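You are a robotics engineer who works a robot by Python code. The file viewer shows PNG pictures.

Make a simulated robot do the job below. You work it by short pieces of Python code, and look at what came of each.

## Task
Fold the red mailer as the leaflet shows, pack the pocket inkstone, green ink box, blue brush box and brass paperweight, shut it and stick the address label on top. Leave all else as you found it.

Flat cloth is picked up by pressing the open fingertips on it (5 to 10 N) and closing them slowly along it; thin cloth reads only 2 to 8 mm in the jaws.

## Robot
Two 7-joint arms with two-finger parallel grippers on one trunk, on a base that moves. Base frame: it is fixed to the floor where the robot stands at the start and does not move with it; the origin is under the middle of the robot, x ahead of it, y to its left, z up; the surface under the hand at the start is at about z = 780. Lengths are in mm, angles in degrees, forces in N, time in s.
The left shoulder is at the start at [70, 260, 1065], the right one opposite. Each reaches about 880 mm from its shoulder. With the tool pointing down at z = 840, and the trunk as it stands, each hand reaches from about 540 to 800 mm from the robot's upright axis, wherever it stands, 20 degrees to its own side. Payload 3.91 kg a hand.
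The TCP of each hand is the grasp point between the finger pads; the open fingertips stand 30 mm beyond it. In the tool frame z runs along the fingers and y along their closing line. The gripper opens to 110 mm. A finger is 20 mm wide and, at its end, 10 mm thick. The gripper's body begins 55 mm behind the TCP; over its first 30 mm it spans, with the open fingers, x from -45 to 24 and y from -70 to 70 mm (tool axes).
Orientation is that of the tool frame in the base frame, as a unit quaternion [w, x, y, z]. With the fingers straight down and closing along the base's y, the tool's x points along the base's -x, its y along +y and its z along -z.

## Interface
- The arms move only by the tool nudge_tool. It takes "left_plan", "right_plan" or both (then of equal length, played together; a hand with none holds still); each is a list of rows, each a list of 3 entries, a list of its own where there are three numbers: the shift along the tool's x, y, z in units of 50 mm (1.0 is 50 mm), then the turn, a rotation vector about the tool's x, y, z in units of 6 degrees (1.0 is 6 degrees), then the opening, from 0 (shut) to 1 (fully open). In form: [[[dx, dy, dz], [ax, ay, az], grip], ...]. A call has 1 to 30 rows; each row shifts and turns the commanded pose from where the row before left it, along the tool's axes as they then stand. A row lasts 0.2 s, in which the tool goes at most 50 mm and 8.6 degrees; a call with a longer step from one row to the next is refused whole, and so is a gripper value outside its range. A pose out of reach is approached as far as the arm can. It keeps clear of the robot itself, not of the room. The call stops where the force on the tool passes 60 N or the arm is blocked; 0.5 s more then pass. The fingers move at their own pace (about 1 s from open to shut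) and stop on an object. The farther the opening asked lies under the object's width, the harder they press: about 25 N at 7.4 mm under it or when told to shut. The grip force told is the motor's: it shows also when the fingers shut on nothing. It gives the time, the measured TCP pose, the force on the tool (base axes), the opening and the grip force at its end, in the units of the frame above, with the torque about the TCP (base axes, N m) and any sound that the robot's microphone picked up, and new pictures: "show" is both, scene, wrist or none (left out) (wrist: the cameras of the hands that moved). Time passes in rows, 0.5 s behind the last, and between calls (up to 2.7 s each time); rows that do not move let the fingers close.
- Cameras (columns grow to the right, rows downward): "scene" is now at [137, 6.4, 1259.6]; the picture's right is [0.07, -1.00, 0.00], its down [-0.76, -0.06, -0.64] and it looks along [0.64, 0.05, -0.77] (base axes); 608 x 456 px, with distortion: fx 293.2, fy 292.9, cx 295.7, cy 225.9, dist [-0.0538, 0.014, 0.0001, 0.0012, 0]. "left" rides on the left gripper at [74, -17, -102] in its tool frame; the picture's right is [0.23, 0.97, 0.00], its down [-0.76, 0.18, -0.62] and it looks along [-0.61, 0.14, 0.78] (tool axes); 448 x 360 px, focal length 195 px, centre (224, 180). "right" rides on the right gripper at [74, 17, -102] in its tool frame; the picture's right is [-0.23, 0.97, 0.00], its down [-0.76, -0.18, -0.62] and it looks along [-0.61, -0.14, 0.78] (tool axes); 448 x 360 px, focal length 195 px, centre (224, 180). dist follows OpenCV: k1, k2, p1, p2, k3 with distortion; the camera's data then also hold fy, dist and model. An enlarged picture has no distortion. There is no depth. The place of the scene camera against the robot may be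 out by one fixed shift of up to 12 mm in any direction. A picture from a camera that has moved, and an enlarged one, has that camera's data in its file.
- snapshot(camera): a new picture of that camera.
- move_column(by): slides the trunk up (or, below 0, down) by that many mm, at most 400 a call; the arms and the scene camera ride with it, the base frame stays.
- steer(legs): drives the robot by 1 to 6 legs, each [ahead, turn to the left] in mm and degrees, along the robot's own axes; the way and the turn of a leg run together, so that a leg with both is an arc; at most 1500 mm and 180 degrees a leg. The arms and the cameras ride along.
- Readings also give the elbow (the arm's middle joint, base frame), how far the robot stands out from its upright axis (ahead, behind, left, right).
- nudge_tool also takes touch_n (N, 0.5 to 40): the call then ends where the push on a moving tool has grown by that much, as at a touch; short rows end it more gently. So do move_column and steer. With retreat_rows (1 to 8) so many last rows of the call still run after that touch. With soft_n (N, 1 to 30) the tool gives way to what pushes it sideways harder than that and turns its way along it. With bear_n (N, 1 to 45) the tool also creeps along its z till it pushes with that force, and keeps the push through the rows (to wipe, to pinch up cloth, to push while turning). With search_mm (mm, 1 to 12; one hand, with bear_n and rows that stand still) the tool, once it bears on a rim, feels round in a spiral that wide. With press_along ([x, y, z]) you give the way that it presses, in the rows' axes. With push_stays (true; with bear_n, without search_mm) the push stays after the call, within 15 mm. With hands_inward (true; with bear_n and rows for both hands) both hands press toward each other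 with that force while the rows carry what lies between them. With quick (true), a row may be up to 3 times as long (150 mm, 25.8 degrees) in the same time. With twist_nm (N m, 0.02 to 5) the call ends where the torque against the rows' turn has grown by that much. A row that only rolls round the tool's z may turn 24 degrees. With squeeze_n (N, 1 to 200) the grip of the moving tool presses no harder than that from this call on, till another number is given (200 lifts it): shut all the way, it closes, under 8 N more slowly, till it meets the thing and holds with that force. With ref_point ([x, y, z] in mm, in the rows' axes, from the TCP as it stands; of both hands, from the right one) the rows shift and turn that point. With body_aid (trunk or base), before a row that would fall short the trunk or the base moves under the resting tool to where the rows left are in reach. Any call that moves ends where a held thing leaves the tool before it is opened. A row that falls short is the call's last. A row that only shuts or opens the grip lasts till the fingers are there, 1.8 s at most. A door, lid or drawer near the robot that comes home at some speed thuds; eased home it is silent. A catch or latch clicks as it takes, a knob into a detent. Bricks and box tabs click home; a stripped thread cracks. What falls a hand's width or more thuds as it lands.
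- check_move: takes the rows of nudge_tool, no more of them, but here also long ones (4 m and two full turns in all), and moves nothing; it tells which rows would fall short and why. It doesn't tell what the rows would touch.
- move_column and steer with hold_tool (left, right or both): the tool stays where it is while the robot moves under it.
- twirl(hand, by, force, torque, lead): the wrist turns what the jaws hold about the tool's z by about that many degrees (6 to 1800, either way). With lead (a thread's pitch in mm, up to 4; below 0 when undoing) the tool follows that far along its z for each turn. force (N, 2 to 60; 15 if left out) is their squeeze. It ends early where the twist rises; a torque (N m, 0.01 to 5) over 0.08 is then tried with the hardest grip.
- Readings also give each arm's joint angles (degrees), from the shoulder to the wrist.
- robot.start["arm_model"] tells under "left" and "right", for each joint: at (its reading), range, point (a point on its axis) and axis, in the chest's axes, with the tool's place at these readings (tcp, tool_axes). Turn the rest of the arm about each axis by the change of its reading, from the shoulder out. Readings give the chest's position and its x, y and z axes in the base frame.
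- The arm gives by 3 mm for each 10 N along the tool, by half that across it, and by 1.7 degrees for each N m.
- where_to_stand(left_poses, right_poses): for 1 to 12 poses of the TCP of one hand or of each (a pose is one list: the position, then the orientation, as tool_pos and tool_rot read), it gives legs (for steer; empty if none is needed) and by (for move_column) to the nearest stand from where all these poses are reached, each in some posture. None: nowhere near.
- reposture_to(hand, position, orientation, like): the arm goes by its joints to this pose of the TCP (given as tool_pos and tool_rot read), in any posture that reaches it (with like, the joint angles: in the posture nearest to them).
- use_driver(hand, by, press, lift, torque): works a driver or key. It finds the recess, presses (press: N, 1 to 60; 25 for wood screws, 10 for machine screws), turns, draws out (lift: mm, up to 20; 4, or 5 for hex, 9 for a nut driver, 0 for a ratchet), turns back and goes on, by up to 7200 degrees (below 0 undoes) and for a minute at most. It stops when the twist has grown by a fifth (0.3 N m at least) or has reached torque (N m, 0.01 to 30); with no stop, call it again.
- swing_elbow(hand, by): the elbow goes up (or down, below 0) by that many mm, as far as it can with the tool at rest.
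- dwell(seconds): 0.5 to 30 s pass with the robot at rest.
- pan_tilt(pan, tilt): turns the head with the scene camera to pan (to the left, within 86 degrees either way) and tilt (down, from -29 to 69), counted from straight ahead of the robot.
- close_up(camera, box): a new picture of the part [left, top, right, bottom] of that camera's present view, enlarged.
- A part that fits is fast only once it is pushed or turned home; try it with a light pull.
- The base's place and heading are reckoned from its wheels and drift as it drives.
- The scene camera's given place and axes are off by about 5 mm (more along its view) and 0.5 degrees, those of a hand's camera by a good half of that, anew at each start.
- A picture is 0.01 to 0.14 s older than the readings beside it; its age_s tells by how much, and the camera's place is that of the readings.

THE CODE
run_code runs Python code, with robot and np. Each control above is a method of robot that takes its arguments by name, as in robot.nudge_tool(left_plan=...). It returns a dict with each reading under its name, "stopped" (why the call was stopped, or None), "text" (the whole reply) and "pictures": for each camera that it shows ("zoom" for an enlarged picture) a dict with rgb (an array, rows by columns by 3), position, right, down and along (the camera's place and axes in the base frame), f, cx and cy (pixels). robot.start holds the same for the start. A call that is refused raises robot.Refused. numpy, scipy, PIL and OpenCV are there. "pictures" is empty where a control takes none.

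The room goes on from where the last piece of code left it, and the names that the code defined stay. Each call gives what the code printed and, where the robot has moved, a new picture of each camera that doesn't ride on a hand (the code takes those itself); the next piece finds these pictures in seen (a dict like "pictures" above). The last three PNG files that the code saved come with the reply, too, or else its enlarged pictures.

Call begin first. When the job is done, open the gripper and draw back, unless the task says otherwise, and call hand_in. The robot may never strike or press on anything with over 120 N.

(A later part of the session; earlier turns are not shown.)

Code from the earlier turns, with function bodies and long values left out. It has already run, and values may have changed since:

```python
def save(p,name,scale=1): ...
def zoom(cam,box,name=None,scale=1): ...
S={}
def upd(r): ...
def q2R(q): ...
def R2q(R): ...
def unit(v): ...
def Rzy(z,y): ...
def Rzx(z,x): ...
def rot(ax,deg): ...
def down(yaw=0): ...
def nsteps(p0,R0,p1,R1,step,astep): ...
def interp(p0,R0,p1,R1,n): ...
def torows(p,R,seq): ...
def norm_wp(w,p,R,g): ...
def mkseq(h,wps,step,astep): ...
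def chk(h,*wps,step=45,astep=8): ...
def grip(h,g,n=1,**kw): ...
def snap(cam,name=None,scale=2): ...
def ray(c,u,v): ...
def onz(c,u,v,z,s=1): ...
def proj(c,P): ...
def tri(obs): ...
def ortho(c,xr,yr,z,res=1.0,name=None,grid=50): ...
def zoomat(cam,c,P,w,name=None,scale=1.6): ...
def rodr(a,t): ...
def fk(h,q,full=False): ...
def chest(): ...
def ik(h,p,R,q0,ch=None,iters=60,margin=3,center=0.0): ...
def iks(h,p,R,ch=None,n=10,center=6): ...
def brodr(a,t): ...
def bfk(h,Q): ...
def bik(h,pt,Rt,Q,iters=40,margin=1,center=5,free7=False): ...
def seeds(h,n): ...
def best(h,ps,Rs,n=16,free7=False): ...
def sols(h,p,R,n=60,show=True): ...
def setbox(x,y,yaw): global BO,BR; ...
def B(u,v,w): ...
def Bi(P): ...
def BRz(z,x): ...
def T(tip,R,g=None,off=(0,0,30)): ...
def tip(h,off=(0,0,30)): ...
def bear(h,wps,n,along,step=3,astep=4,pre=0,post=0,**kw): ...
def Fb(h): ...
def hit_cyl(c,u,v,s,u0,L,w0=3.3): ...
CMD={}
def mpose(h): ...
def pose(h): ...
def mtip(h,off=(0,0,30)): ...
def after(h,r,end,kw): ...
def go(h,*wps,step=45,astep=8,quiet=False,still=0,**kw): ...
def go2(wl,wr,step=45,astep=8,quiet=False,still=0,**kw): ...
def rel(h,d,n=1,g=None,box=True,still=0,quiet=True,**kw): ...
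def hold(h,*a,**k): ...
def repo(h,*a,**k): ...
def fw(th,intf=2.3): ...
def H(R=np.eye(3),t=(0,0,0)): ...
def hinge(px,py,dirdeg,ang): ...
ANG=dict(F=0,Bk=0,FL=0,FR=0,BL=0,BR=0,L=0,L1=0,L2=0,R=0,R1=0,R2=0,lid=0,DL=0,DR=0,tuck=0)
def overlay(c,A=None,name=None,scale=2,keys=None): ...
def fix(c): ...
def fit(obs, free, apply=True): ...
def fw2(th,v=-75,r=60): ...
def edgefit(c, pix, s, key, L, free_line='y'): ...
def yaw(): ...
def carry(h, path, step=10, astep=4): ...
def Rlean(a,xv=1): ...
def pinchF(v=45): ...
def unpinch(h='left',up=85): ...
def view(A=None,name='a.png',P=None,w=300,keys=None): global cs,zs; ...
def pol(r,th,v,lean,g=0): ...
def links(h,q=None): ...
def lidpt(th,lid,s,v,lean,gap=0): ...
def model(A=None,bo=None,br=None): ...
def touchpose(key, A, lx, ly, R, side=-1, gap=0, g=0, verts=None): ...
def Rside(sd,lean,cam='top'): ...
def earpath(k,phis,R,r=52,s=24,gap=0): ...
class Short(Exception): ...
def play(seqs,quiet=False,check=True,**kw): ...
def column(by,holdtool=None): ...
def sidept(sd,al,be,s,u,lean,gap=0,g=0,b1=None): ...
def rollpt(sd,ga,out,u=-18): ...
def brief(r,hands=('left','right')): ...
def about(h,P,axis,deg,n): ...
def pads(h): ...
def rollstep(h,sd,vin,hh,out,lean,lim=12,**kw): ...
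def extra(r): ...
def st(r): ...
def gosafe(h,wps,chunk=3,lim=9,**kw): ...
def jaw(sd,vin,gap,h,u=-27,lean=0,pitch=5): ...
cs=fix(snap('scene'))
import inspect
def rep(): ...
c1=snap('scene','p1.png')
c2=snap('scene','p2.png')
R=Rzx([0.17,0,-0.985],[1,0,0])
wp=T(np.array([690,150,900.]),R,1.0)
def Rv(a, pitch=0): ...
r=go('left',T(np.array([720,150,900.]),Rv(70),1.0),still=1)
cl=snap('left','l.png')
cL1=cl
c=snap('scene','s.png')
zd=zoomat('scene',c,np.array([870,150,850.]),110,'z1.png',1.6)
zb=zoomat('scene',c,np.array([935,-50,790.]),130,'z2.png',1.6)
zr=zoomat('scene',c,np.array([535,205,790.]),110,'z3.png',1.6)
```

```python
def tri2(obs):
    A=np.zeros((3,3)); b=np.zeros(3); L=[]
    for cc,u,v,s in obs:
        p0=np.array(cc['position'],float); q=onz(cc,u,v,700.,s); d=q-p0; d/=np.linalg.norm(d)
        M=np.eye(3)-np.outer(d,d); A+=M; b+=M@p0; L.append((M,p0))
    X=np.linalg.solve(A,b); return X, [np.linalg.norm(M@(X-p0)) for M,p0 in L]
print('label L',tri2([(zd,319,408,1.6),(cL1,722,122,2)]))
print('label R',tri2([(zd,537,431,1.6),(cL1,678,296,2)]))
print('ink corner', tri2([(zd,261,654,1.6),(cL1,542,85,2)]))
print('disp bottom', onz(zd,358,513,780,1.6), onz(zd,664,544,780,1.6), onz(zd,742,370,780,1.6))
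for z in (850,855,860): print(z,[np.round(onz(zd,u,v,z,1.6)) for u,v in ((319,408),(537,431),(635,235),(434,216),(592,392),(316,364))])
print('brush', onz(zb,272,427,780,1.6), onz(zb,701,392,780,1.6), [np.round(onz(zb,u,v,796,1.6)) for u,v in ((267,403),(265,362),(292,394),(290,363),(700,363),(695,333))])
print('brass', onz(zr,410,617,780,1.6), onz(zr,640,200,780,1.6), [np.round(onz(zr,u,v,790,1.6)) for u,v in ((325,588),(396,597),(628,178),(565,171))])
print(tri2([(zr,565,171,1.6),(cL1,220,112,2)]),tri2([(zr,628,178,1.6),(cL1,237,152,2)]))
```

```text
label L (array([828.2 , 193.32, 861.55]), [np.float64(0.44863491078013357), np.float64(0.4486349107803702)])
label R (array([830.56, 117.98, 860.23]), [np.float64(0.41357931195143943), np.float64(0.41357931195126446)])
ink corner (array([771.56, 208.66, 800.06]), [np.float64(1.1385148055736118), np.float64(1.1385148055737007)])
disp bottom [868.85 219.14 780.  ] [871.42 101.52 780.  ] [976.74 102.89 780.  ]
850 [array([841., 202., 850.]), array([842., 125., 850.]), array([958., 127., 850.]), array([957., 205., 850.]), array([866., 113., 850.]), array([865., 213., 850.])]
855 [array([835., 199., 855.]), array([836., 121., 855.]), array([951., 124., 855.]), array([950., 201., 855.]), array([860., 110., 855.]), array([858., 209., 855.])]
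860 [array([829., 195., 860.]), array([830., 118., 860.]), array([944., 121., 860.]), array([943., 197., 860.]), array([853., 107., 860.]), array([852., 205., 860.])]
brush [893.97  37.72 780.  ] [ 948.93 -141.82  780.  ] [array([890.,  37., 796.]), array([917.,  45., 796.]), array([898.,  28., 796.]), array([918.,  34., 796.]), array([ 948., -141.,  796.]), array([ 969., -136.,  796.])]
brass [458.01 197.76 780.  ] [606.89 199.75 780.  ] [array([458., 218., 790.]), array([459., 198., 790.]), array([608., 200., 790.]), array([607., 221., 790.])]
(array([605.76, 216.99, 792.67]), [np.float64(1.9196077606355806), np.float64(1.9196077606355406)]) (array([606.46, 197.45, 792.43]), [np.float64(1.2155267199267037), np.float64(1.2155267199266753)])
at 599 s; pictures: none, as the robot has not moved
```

```python
def Rp(a,pitch,cam='near'):
    # tool leaning: z points toward heading a by pitch deg; camera near (toward robot) or far
    d=np.array([np.cos(np.radians(a)),np.sin(np.radians(a)),0]); p=np.radians(pitch)
    z=np.sin(p)*d+np.cos(p)*np.array([0,0,-1.]); x=np.cos(p)*d+np.sin(p)*np.array([0,0,1.])
    return Rzx(z, x if cam=='far' else -x)
RI=Rp(-20.6,12,'near')
PI=np.array([729.8,168.5,0])
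r=go('left',T(np.array([715,165,900.]),RI,1.0),T(PI+[0,0,830],RI,1.0),still=2)
cl=snap('left','l.png'); cL2=cl
ortho(cl,(660,800),(98,238),796,0.2,'o.png',grid=20)
```

```text
t=603 left tipB=[188.1 464.9  50.8] zB=[ 0.2  -0.07 -0.98] FB=[-0.7  0.3  0. ] gap=109.6 gf=0 J=[  86   38 -101   57  -65    5   91]
at 603 s; pictures: scene, l.png, o.png
```

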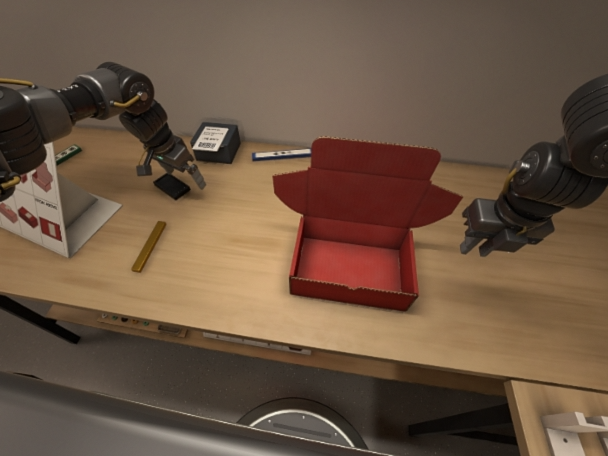

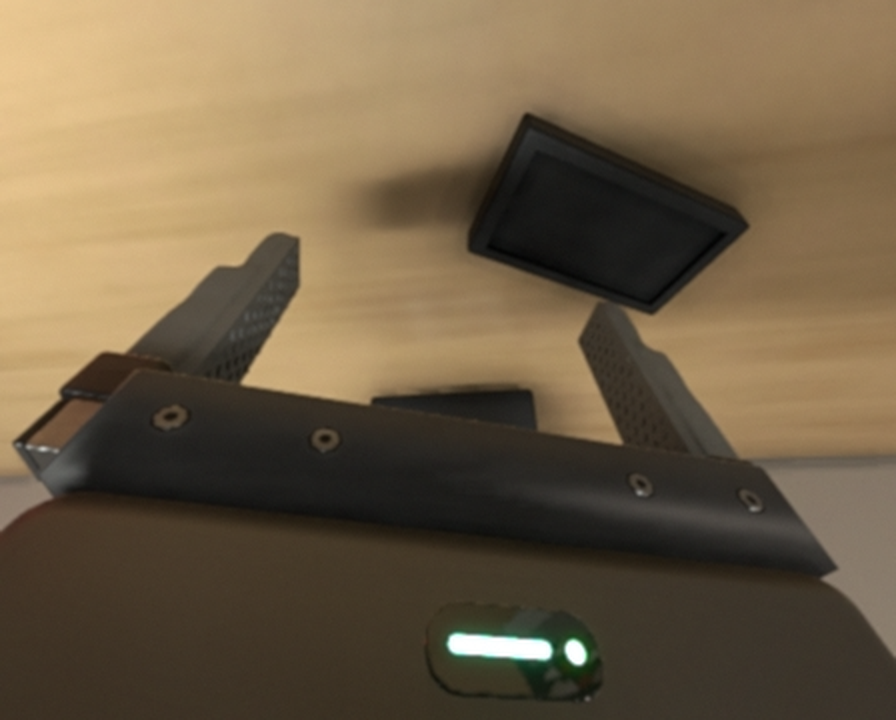

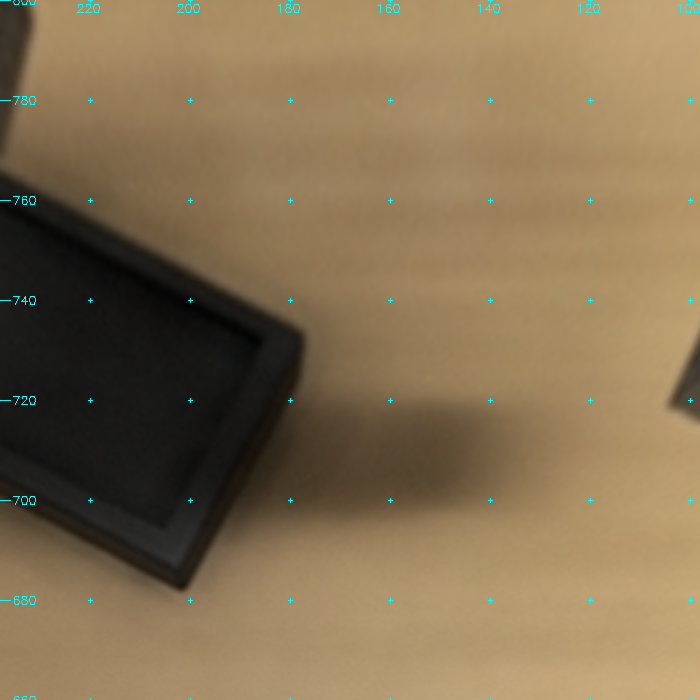

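```python
print(r['text'])
c=snap('scene','s.png')
z=zoomat('scene',c,np.array([730,200,800.]),140,'z1.png',1.6)
cl=snap('left','l.png')
ortho(cl,(660,800),(150,310),796,0.2,'o.png',grid=20)
```

```text
t: 602.6
left_tool_pos: [725.1, 172.4, 860.1]
left_tool_rot: [0.103, 0.176, 0.979, -0.016]
left_wrist_force: [-0.7, 0.3, 0.0]
left_mean force: [0.06, 0.31, -0.61]
left_moment: [0.0, 0.01, -0.01]
left_finger_gap: 109.6
left_gripper_force: 0.0
left_joint angles: [86.1, 37.8, -101.3, 56.9, -64.8, 4.6, 90.6]
left_elbow: [442.8, 228.6, 1172.6]
right_tool_pos: [533.7, -506.6, 958.1]
right_tool_rot: [0.001, 0.998, 0.003, 0.069]
right_wrist_force: [-0.2, 0.2, -0.6]
right_mean force: [-0.06, -0.18, -0.28]
right_moment: [0.01, -0.04, -0.01]
right_finger_gap: 24.4
right_gripper_force: 0.1
right_joint angles: [108.4, 40.0, -112.4, 122.5, -72.7, -1.5, -9.9]
right_elbow: [422.8, -719.4, 1284.2]
left joints allow a turn about the tool's z of: [280.0, -90.0]
trunk travel left (down, up): [-708.0, 232.0]
robot x, y, heading: [61.4, -237.7, 0.0]
stands out: [703.0, 284.0, 538.0, 557.0]
chest position: [58.3, -238.1, 1198.0]
chest axes: [[1.0, -0.003, -0.0003], [0.003, 1.0, -0.0001], [0.0003, 0.0001, 1.0]]
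head pan, tilt: [10.0, 52.1]
stops so far: 1, the hardest at 61 N
at 603 s; pictures: z1.png, l.png, o.png
```

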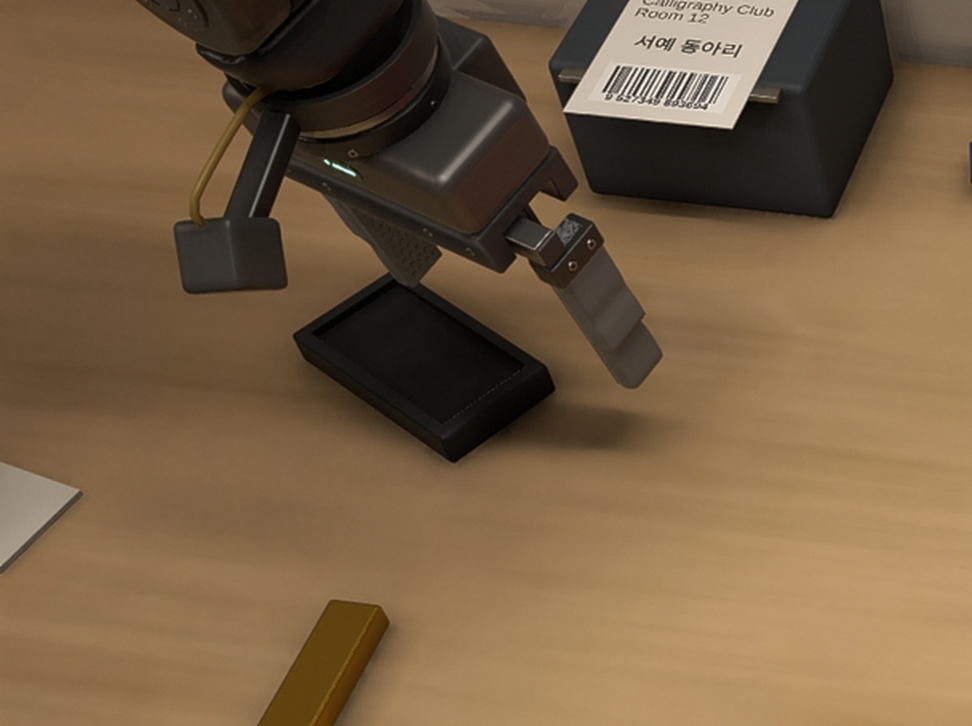

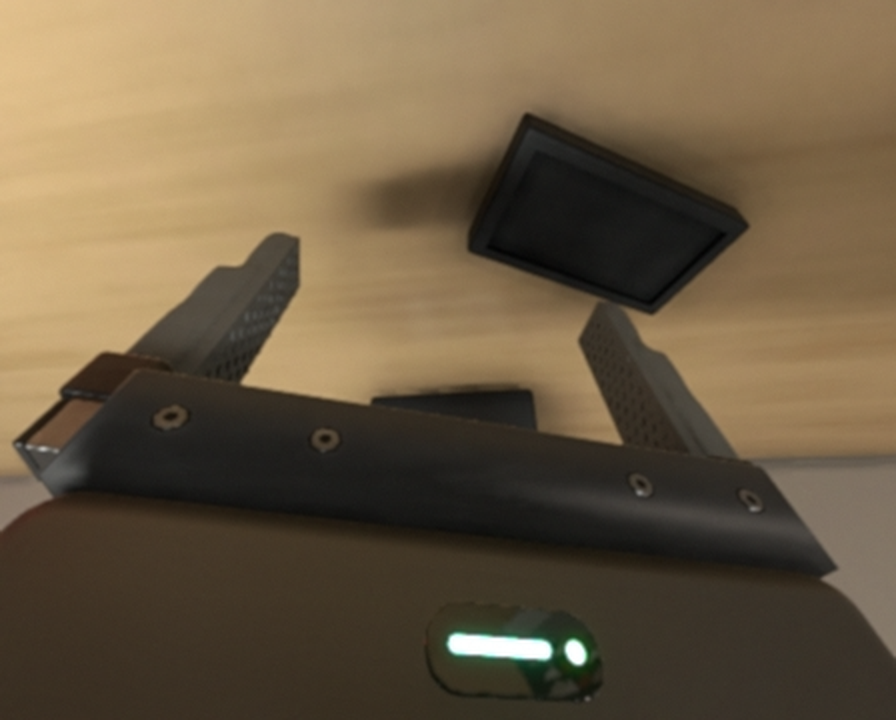

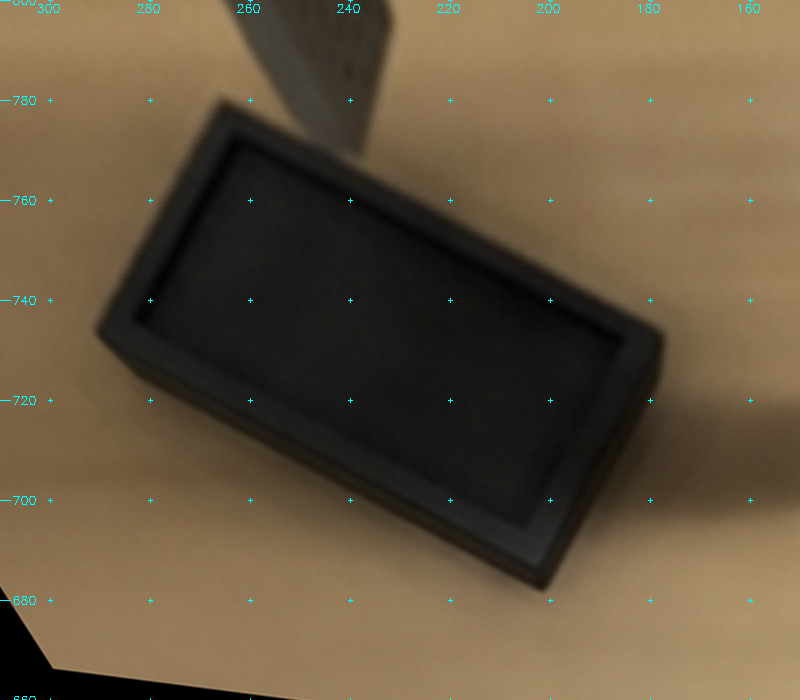

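```python
RI=Rp(-27.8,12,'near')
PI=np.array([733.8,233.5,0])
r=go('left',T(PI+[0,0,832],RI,1.0),step=20,still=2)
print(S['left_elbow'])
r=go('left',T(PI+[0,0,812],RI,1.0),step=10,still=2)
cl=snap('left','l.png'); cL2=cl
ortho(cl,(660,800),(160,310),796,0.2,'o.png',grid=20)
```

```text
t=604 left tipB=[193.7 526.9  51.5] zB=[ 0.18 -0.1  -0.98] FB=[-0.1  0.  -0.4] gap=109.6 gf=0 J=[  87   37 -107   42  -64   16   72]
[449.5, 225.7, 1173.4]
t=605 left tipB=[191.3 528.8  32.4] zB=[ 0.19 -0.1  -0.98] FB=[-0.1  1.   0. ] gap=109.6 gf=0 J=[  84   36 -106   40  -62   16   72]
at 605 s; pictures: scene, l.png, o.png
```

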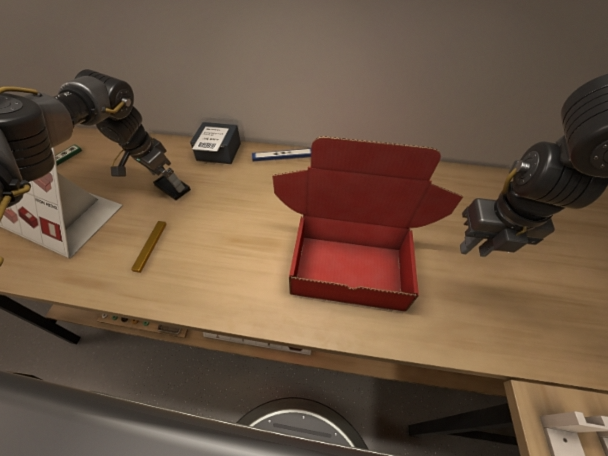

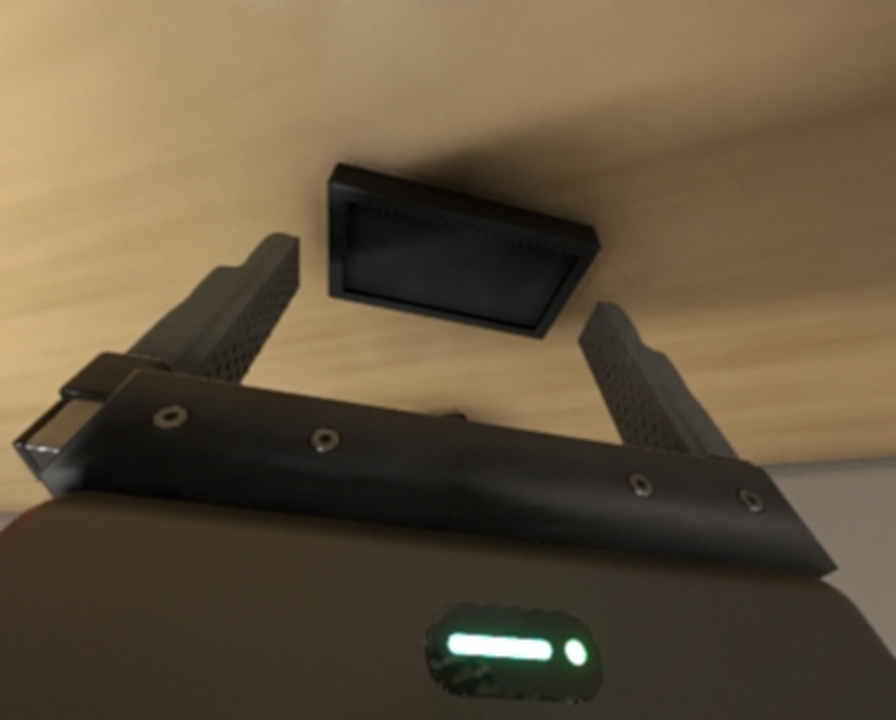

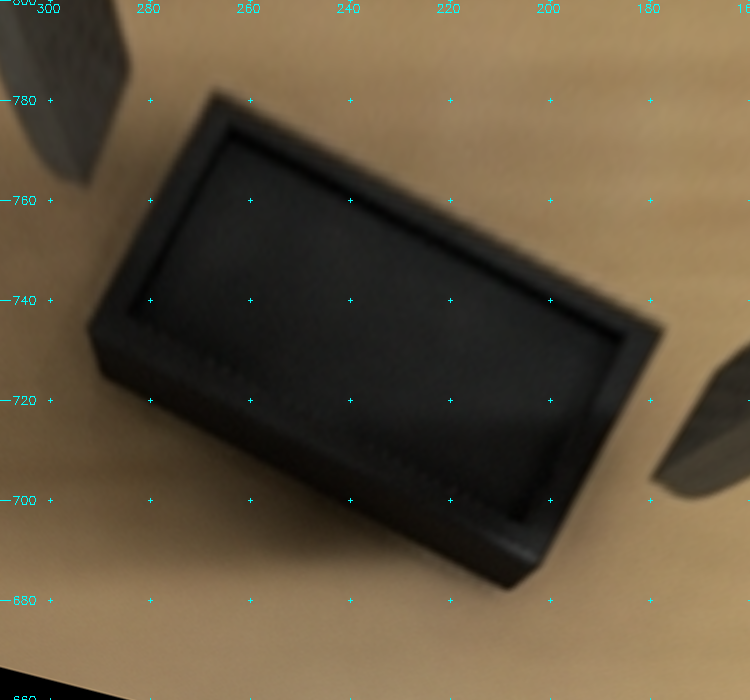

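```python
PI=np.array([734.6,234.4,0])
r=go('left',T(PI+[0,0,800],RI,1.0),T(PI+[0,0,785],RI,1.0),step=8,still=1,touch_n=4)
print(r['stopped'], mtip('left'))
if not r['stopped']:
    r=grip('left',0.75,1); st(r)
    r=rel('left',(0,0,15),2,still=2); st(r); print(S.get('left_mean force'))
cl=snap('left','l.png')
```

```text
t=606 left tipB=[193.7 528.3   4.7] zB=[ 0.18 -0.1  -0.98] FB=[ 0.4 -0.1 -0.5] gap=109.6 gf=0 J=[  82   34 -110   36  -58   20   71]
None [736.17 233.73 784.65]
t=607 left tipB=[193.8 528.5   4.3] zB=[ 0.18 -0.1  -0.98] FB=[-0.1  0.3 -0.7] gap=103.6 gf=25 J=[  82   34 -110   36  -58   20   71]
R [  -8.66 -211.17  148.39] [-0.2 -0.1  1.1]  L [193.77 528.52   4.35] [-0.1  0.3 -0.7] 
R [  -8.36 -210.97  148.39] [-0.2  0.  -0.2]  L [192.16 528.97  20.65] [-0.6  0.2 -1.4] 
[-0.21, -0.34, -1.61]
at 608 s; pictures: scene, l.png
```

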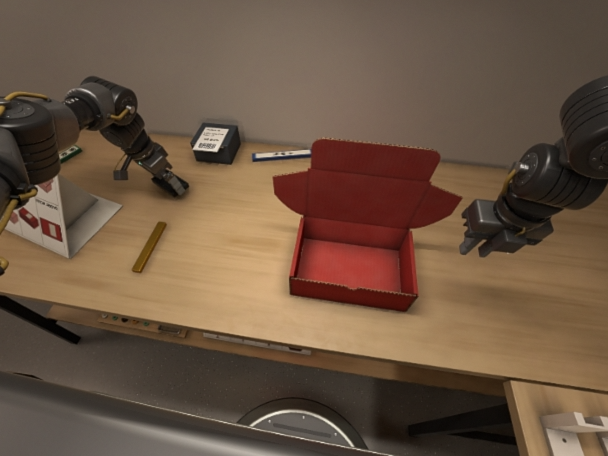

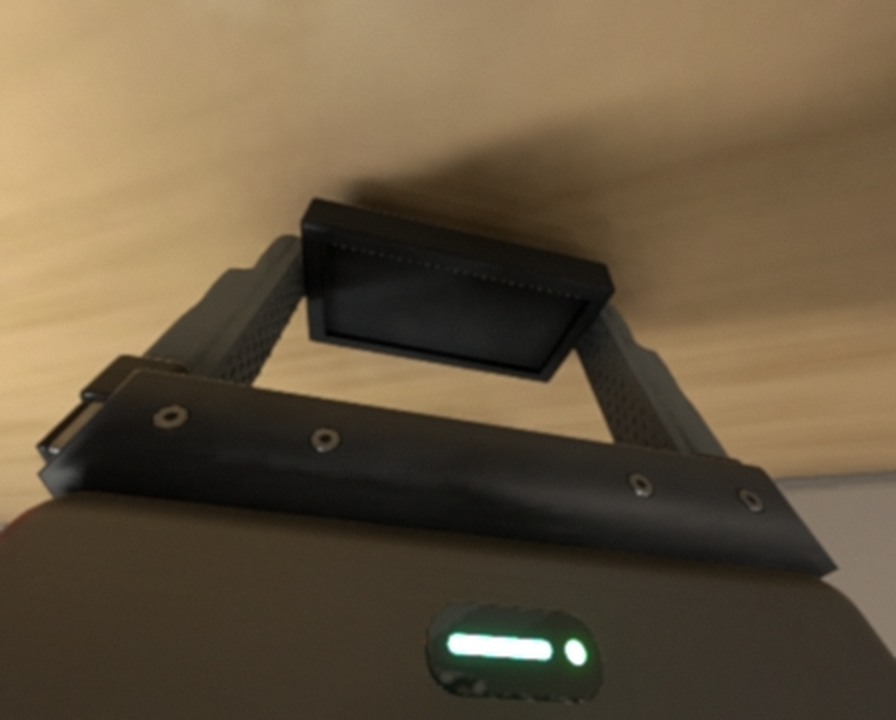

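```python
ANG.update(R=90,R1=90,R2=90,FR=90,F=90,Bk=90,lid=0)
RP=Rp(yaw(),12,'near')
r=go('left',T(np.array([700,200,860.]),RI),T(B(-10,260,130),RP),step=35,still=1)
view(ANG,'a.png',B(0,0,110),240)
cl=snap('left','l.png')
```

```text
Traceback (most recent call last):
  File "code118", line 3, in <module>
    r=go('left',T(np.array([700,200,860.]),RI),T(B(-10,260,130),RP),step=35,still=1)
  File "code24", line 26, in go
    return play({h:seq},quiet,**kw)
  File "code54", line 8, in play
    if 'every row is in reach' not in t: raise Short(t)
                                         ^^^^^^^^^^^^^^
Short: left hand would fall short: row 12 (row 12: joint 5, 7 at its end (1 is at the shoulder); short by 29.0 mm and 3.0 degrees; another posture of the arm reaches the last pose; with body_aid the robot looks for a place from which the rows are in reach)
at 608 s; pictures: scene
```

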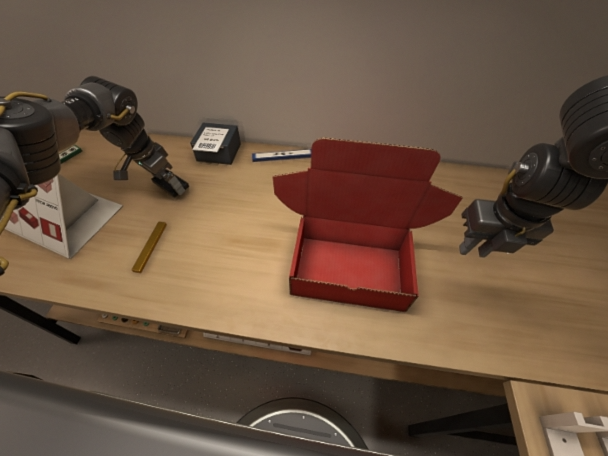

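```python
am=robot.start['arm_model']['left']
print([j['range'] for j in (am['joints'] if isinstance(am,dict) and 'joints' in am else am)] if True else '')
wp=T(B(46,38,8),RP)
print(wp[0])
s=sols('left',wp[0],wp[1])
print(S['left_joint angles'])
```

```text
Traceback (most recent call last):
  File "code119", line 2, in <module>
    print([j['range'] for j in (am['joints'] if isinstance(am,dict) and 'joints' in am else am)] if True else '')
           ~^^^^^^^^^
TypeError: string indices must be integers, not 'str'
at 608 s; pictures: none, as the robot has not moved
```

```python
print({k:(v.get('range') if isinstance(v,dict) else v) for k,v in am.items()})
wp=T(B(46,38,8),RP)
s=sols('left',wp[0],wp[1])
print(S['left_joint angles'])
```

```text
{'at': [138.98, 30.69, -129.26, 87.08, -83.65, 40.86, 134.07], 'range': [[-66.0, 170.0], [-23.0, 147.0], [-147.0, 147.0], [2.0, 144.0], [-84.0, 84.0], [-115.0, 115.0], [-172.0, 172.0]], 'point': [[69.8, 187.7, 0.1], [69.8, 260.0, 0.1], [133.9, 318.0, 73.8], [306.2, 432.5, 242.1], [500.0, 301.1, 242.9], [535.2, 337.5, 184.2], [535.2, 337.5, 129.2]], 'axis': [[0.0, -1.0, -0.0001], [-0.7546, -0.0001, 0.6561], [-0.5643, -0.5103, -0.649], [0.3723, 0.5443, -0.7517], [-0.526, -0.5436, -0.6541], [-0.7188, 0.6952, 0.0002], [0.0003, -0.0001, 1.0]], 'slides': [False, False, False, False, False, False, False], 'tcp': [535.2, 337.5, -5.8], 'tool_axes': [[-1.0, -0.0005, 0.0003], [-0.0005, 1.0, 0.0001], [-0.0003, 0.0001, -1.0]]}
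    6 [  28  -12  -35   88   -2 -108   39] elbow [322. -74. 888.] w5 [ 494. -211.  968.]
    6 [  31   -9  -46   87   26 -109   22] elbow [341. -58. 895.] w5 [ 484. -230.  965.]
    2 [  99  -13 -135   85  -46    1 -170] elbow [ 492.  -88. 1236.] w5 [ 528. -257. 1079.]
[83.5, 35.3, -109.0, 38.3, -59.6, 18.3, 71.6]
at 608 s; pictures: none, as the robot has not moved
```

```python
r=go('left',T(np.array([700,200,860.]),RI),T(np.array([620,110,910.]),Rp(-35,8,'near')),step=35,still=1)
r=go('left',T(np.array([600,70,920.]),Rv(60)),T(np.array([580,40,920.]),Rv(-30)),still=0)
r=go('left',T(np.array([560,10,920.]),Rv(-110)),T(np.array([540,-20,920.]),Rv(-160)),still=1)
print(chk('left',T(B(-10,200,135),RP),T(B(20,38,135),RP),T(B(46,38,60),RP),T(B(46,38,7),RP))['text'])
view(ANG,'a.png',B(0,0,110),240)
cl=snap('left','l.png')
```

```text
t=610 left tipB=[ 77.7 405.8 129. ] zB=[ 0.11 -0.08 -0.99] FB=[ 0.   0.5 -1.8] gap=103.6 gf=25 J=[ 100   47 -107   96  -73    4  105]
t=615 left tipB=[ 35.4 335.5 139.1] zB=[-0. -0. -1.] FB=[ 0.1  0.4 -3. ] gap=103.6 gf=26 J=[ 113   33 -126  106  -63   12  -51]
t=619 left tipB=[ -3.4 274.4 138.4] zB=[ 0.  0. -1.] FB=[-0.1  0.3 -2. ] gap=103.6 gf=25 J=[ 114   27 -126  115  -60   10 -166]
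every row is in reach
every row is in reach
at 619 s; pictures: scene, a.png, l.png
```

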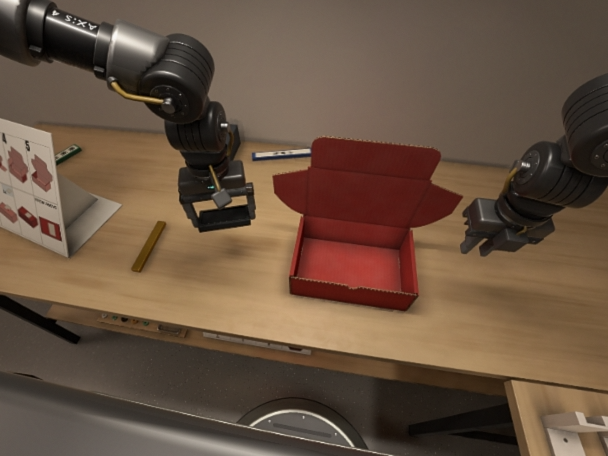

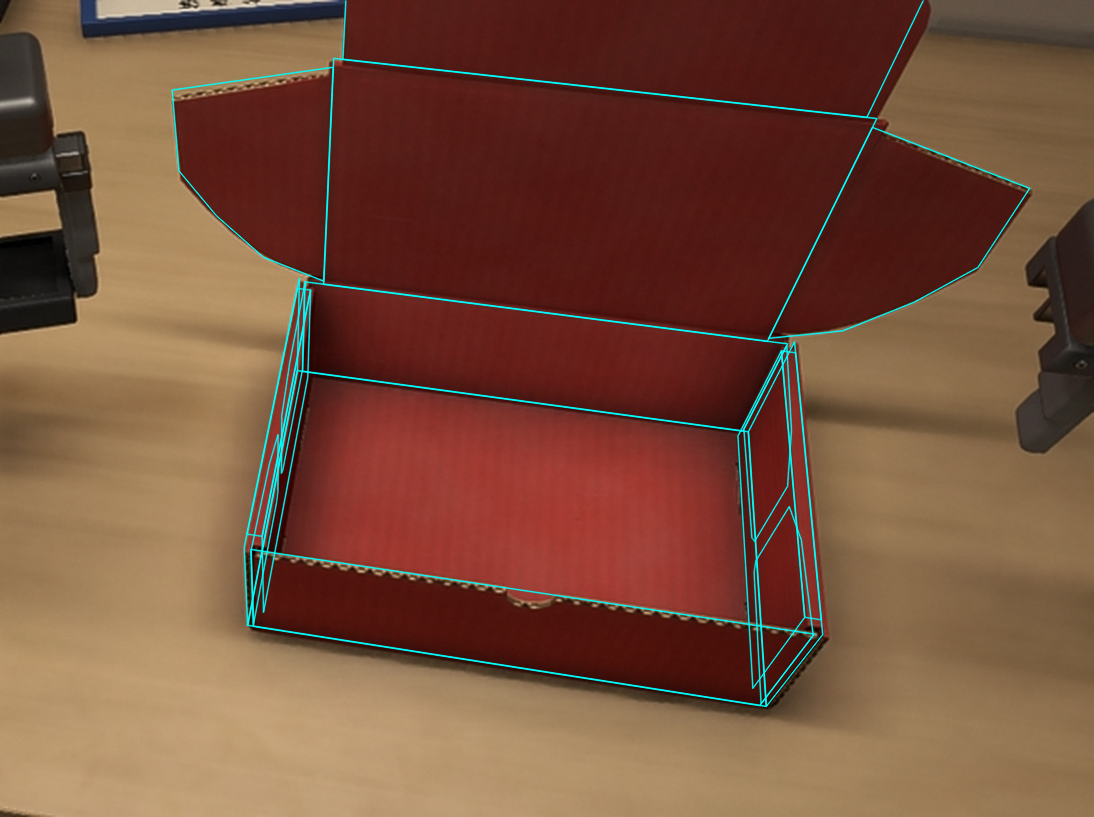

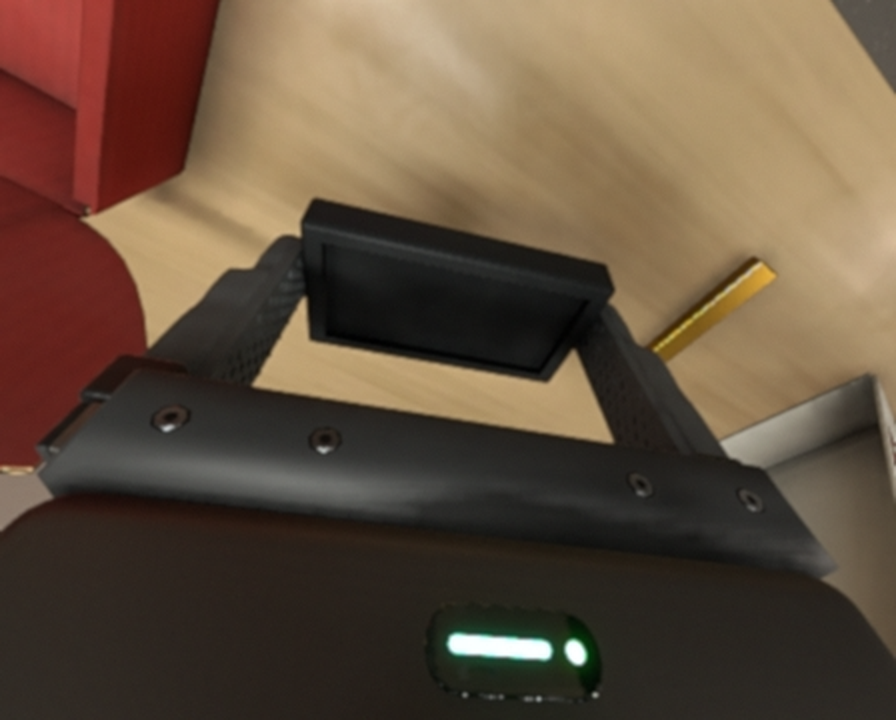

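```python
r=go('left',T(B(-10,200,135),RP),T(B(10,44,135),RP),step=35,still=1)
r=go('left',T(B(35,44,100),RP),T(B(44,44,50),RP),step=15,still=1,touch_n=4); print(r['stopped'])
z=zoomat('scene',cs,B(20,40,60),130,'z1.png',1.6)
cl=snap('left','l.png')
```

```text
t=621 left tipB=[  8.6  42.5 134.9] zB=[ 0.2   0.   -0.98] FB=[-0.5  0.1 -2.5] gap=103.6 gf=25 J=[ 111   -6 -118  101  -61    4 -164]
t=626 left tipB=[43.7 41.  51.3] zB=[ 0.2   0.   -0.98] FB=[-0.7  0.1 -1.1] gap=103.6 gf=25 J=[ 101   -9 -125   89  -56    0 -172]
None
at 626 s; pictures: scene, z1.png, l.png
```

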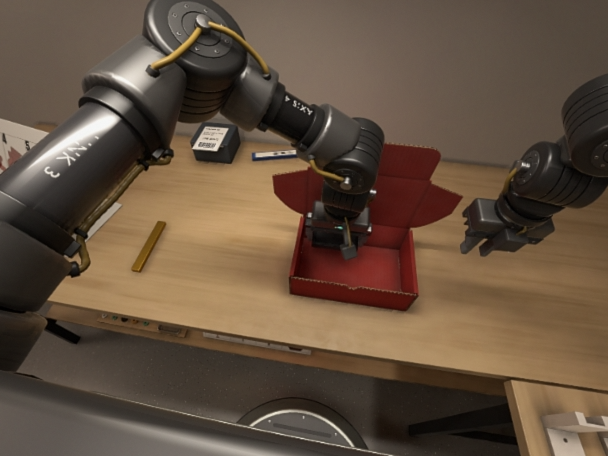

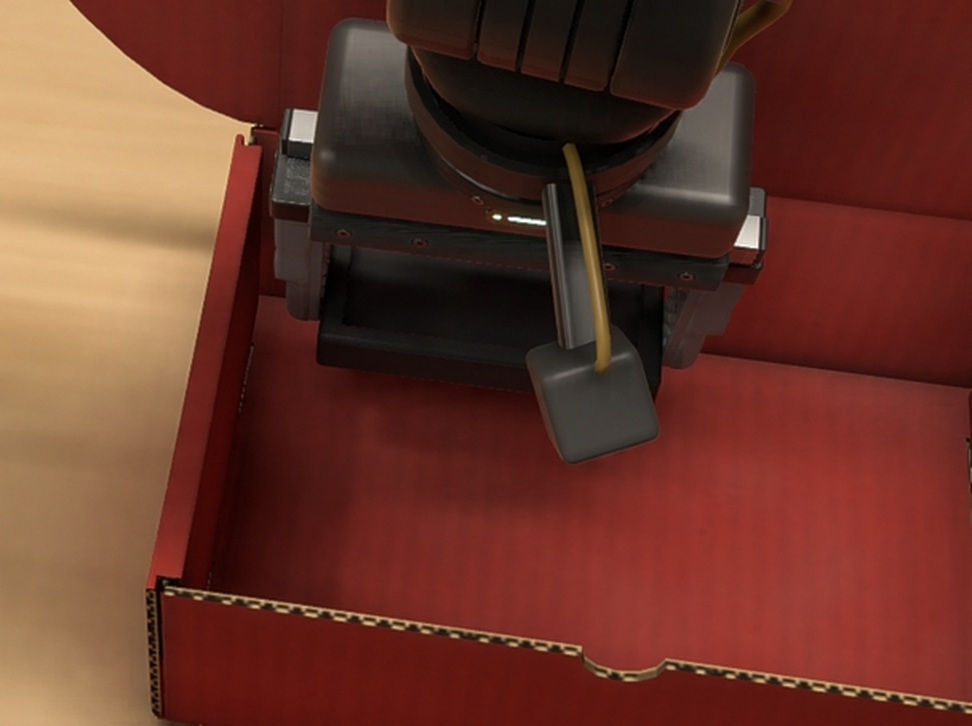

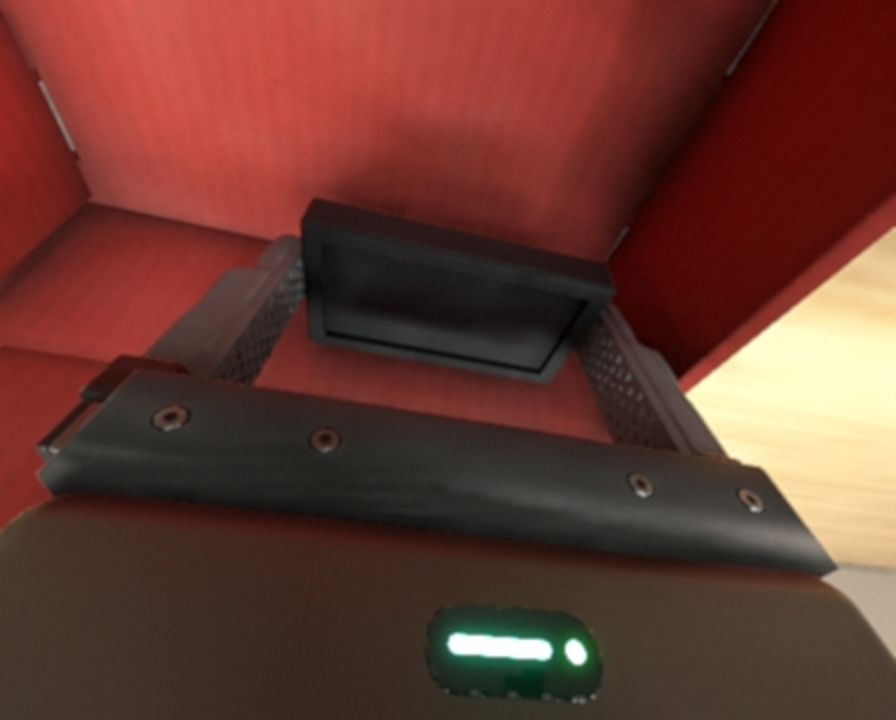

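```python
print([np.round(Bi(onz(cl,u,v,783,2)),1) for u,v in ((90,202),(270,239),(727,76),(608,262),(40,82))])
RP2=Rp(yaw()+1.0,12,'near')
r=go('left',T(B(46,44,20),RP2),T(B(46.5,44,5.5),RP2),step=8,still=1,touch_n=3); print(r['stopped'])
print(np.round(Bi(mtip('left')),1))
```

```text
[array([  71.9, -122.7,    3. ]), array([ 71.3, -43. ,   3. ]), array([-36. , 119.6,   3. ]), array([ 42.3, 120.7,   3. ]), array([  23.2, -118.5,    3. ])]
t=628 left tipB=[46.3 42.6  7.8] zB=[ 0.21  0.01 -0.98] FB=[-0.3  0.1 -2.3] gap=103.6 gf=24 J=[  97  -10 -129   85  -52   -2 -172]
   stopped in row 7 (left hand): the force on the tool changed by as much as was asked; the commanded pose now lies on the row's line, as far along as the tool got
stopped in row 7 (left hand): the force on the tool changed by as much as was asked; the commanded pose now lies on the row's line, as far along as the tool got
[46.3 42.6  7.8]
at 628 s; pictures: scene
```

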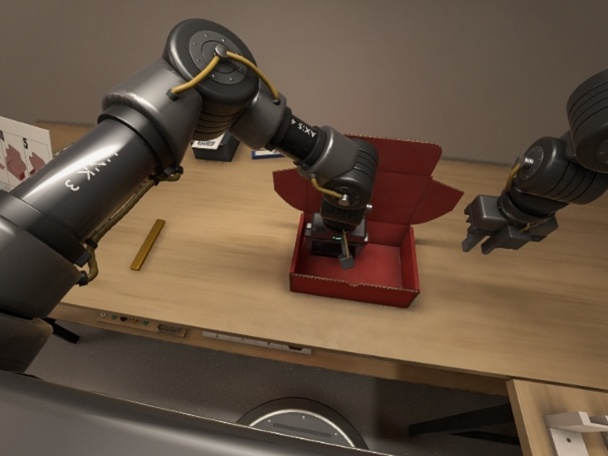

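```python
r=rel('left',(0,0,-0.8),1,still=1); print(Fb('left'))
r=grip('left',1.0,1); st(r)
cl=snap('left','l.png')
r=go('left',T(B(42,43,40),RP2),T(B(20,43,120),RP2),step=20,still=0)
r=go('left',T(B(-20,220,150),RP2),step=45,still=1)
view(ANG,'a.png',B(0,0,60),170)
z=zoomat('scene',cs,B(0,0,40),150,'z1.png',1.6)
```

```text
[ 1.    0.29 -0.4 ]
t=629 left tipB=[46.4 42.6  7.6] zB=[ 0.21  0.01 -0.98] FB=[-0.7  0.5 -0.3] gap=109.8 gf=0 J=[  97  -10 -129   86  -52   -2 -172]
R [  -8.66 -211.27  148.29] [-0.2  0.3  0.3]  L [46.36 42.6   7.57] [-0.7  0.5 -0.3] 
t=631 left tipB=[ 19.4  43.2 120.5] zB=[ 0.21  0.01 -0.98] FB=[ 0.3 -0.4  0.1] gap=109.8 gf=0 J=[ 111   -7 -120   99  -59    4 -164]
t=633 left tipB=[-18.6 220.9 149.4] zB=[ 0.2   0.   -0.98] FB=[ 0.1 -0.4  0.5] gap=109.8 gf=0 J=[ 117   19 -124  126  -58   -5 -167]
at 633 s; pictures: scene, l.png, a.png, z1.png
```

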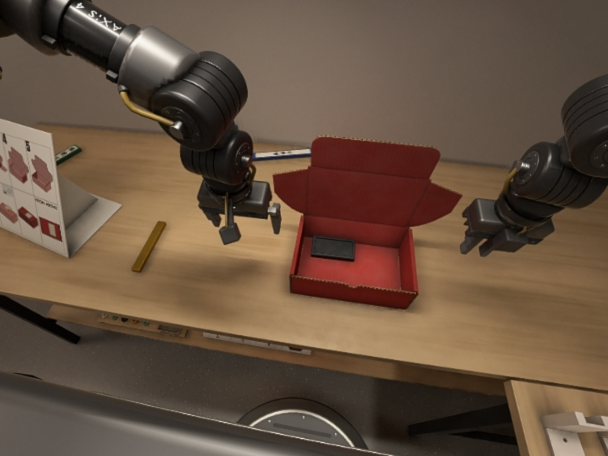

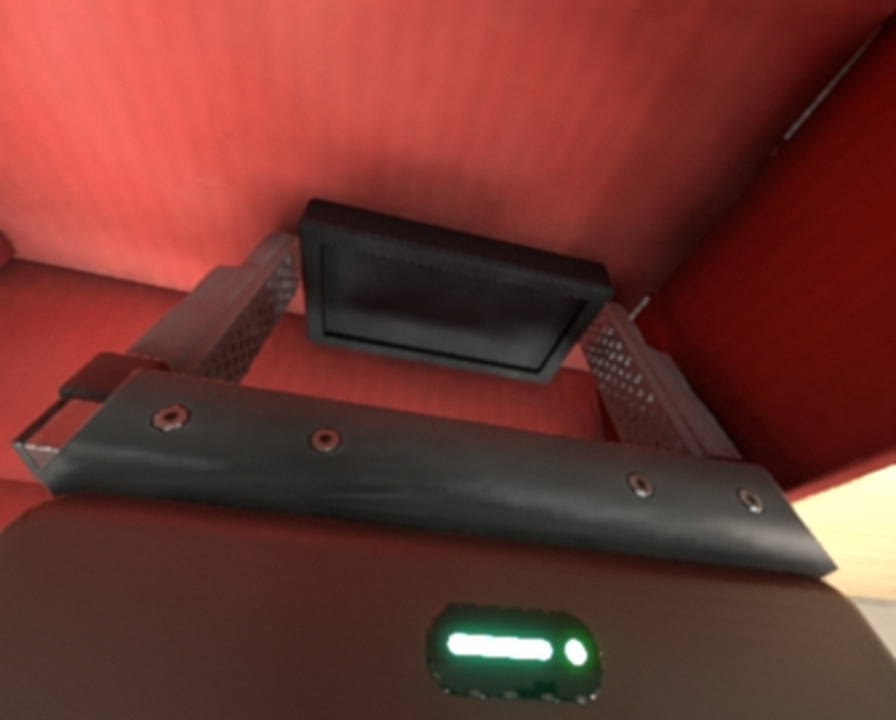

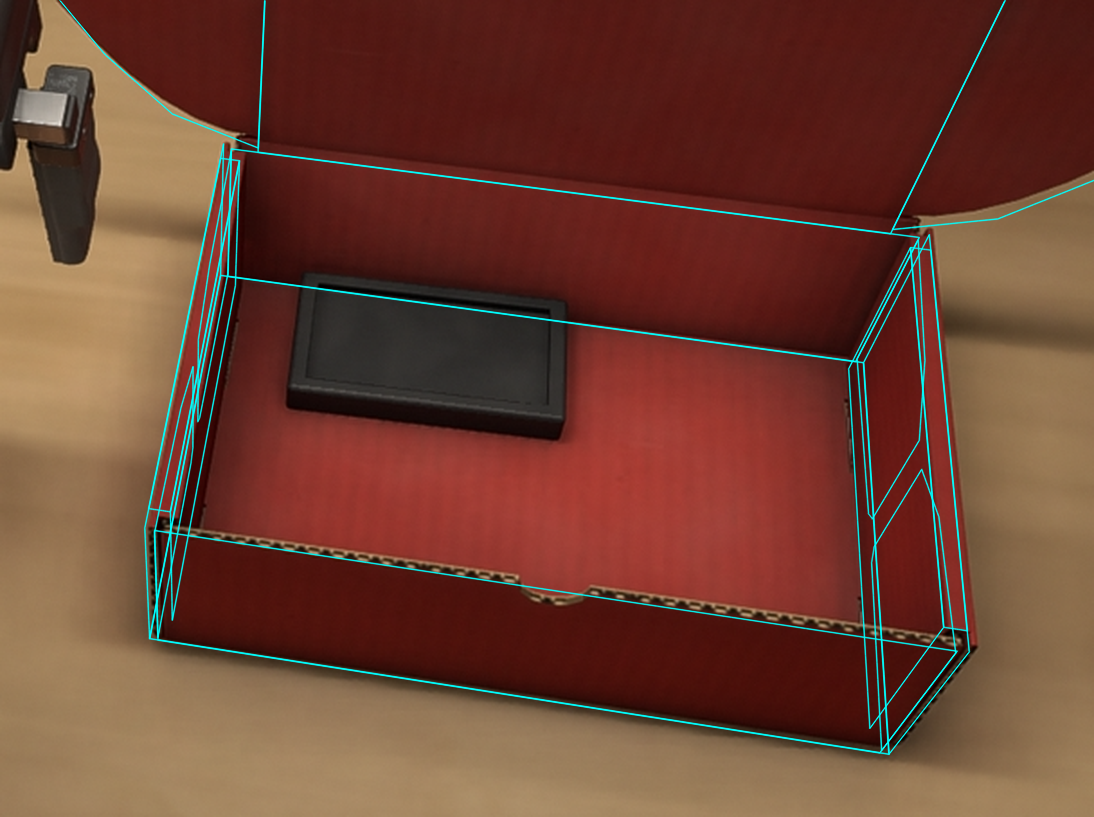

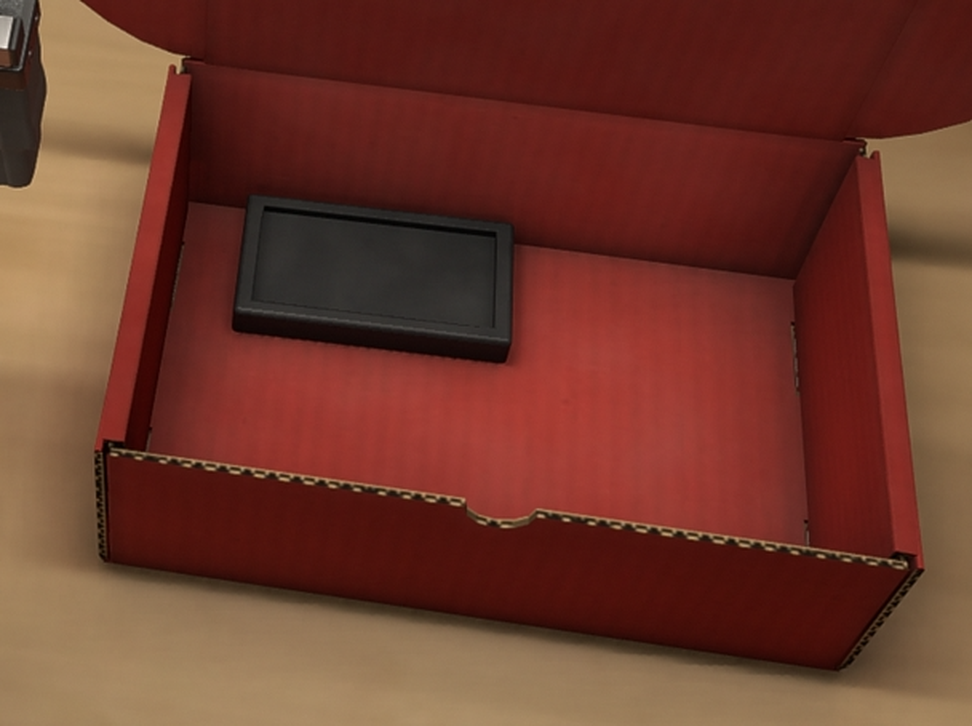

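```python
print('foos leg', onz(c2,88,452,0,2), 'foos corner', onz(c2,68,216,850,2), onz(c2,68,216,750,2),'cab', onz(c2,245,322,0,2), onz(c2,635,287,0,2),'wall', onz(c2,680,318,0,2))
print('table leg', onz(c1,400,625,0,2))
r=column(200); print(S['chest position'])
CMD.clear()
r=go('left',T(np.array([470,-60,1130.]),Rv(-90),0.5),T(np.array([450,-100,1130.]),Rv(-30),0.5),T(np.array([440,-120,1130.]),Rv(30),0.5))
r=go('right',T(np.array([440,-380,1130.]),Rv(0),0.2))
print(S['stands out'],S['left_elbow'],S['right_elbow'])
```

```text
foos leg [-1557.    1859.94     0.  ] foos corner [-1214.36  1929.9    850.  ] [-1443.76  2300.89   750.  ] cab [-1230.28  2877.08     0.  ] [ 867.46 2895.65    0.  ] wall [1007.31 2486.75    0.  ]
table leg [400.56 863.42  -0.  ]
t=636 left tipB=[-18.8 221.7 347.1] zB=[ 0.2   0.   -0.98] FB=[0.5 0.3 0.6] gap=109.8 gf=0 J=[ 117   19 -125  126  -58   -5 -167]
 right tipB=[ -10.1 -211.5  347.8] zB=[ 0.14 -0.   -0.99] FB=[0.4 1.  0.5] gap=24.4 gf=0 J=[ 108   40 -112  122  -73   -2  -10]
[58.6, -238.6, 1399.1]
t=642 left tipB=[-105.9  174.4  351.5] zB=[ 0.01  0.   -1.  ] FB=[-0.5 -0.2  0.1] gap=54.7 gf=0 J=[ 115   13 -117  132  -59    5   55]
t=644 right tipB=[-105.2  -82.4  348.5] zB=[ 0.  0. -1.] FB=[ 0.7  0.3 -0.5] gap=22.3 gf=0 J=[ 108   19 -109  133  -69    4   21]
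[493.0, 284.0, 400.0, 433.0] [475.3, 80.6, 1546.4] [481.1, -597.1, 1506.1]
at 644 s; pictures: scene
```

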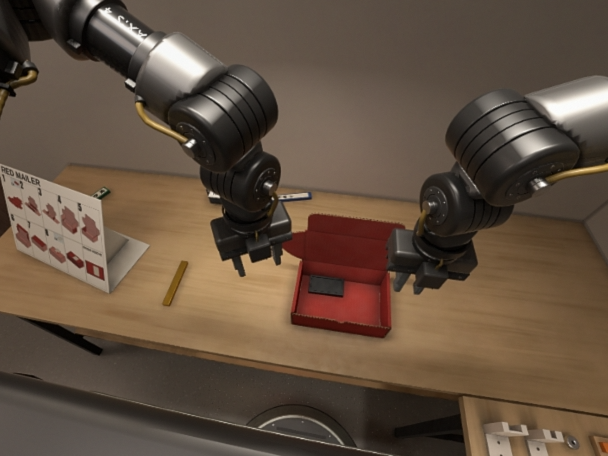

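```python
z=zoom('scene',[0,160,130,292],'z1.png') if False else robot.close_up(camera='scene',box=[0,170,140,295])['pictures']['zoom']
from PIL import Image
Image.fromarray(z['rgb']).resize((z['rgb'].shape[1]*2,z['rgb'].shape[0]*2),Image.LANCZOS).save('z1.png')
r=robot.pan_tilt(pan=0,tilt=45); upd(r)
r=robot.steer(legs=[[-200,0],[0,90],[700,0]]); upd(r); print(r['stopped'],S['robot x, y, heading'])
r=robot.pan_tilt(pan=-40,tilt=45); upd(r)
c=snap('scene','s.png')
```

```text
None [-156.2, 455.0, 91.3]
at 656 s; pictures: scene, z1.png, s.png
```

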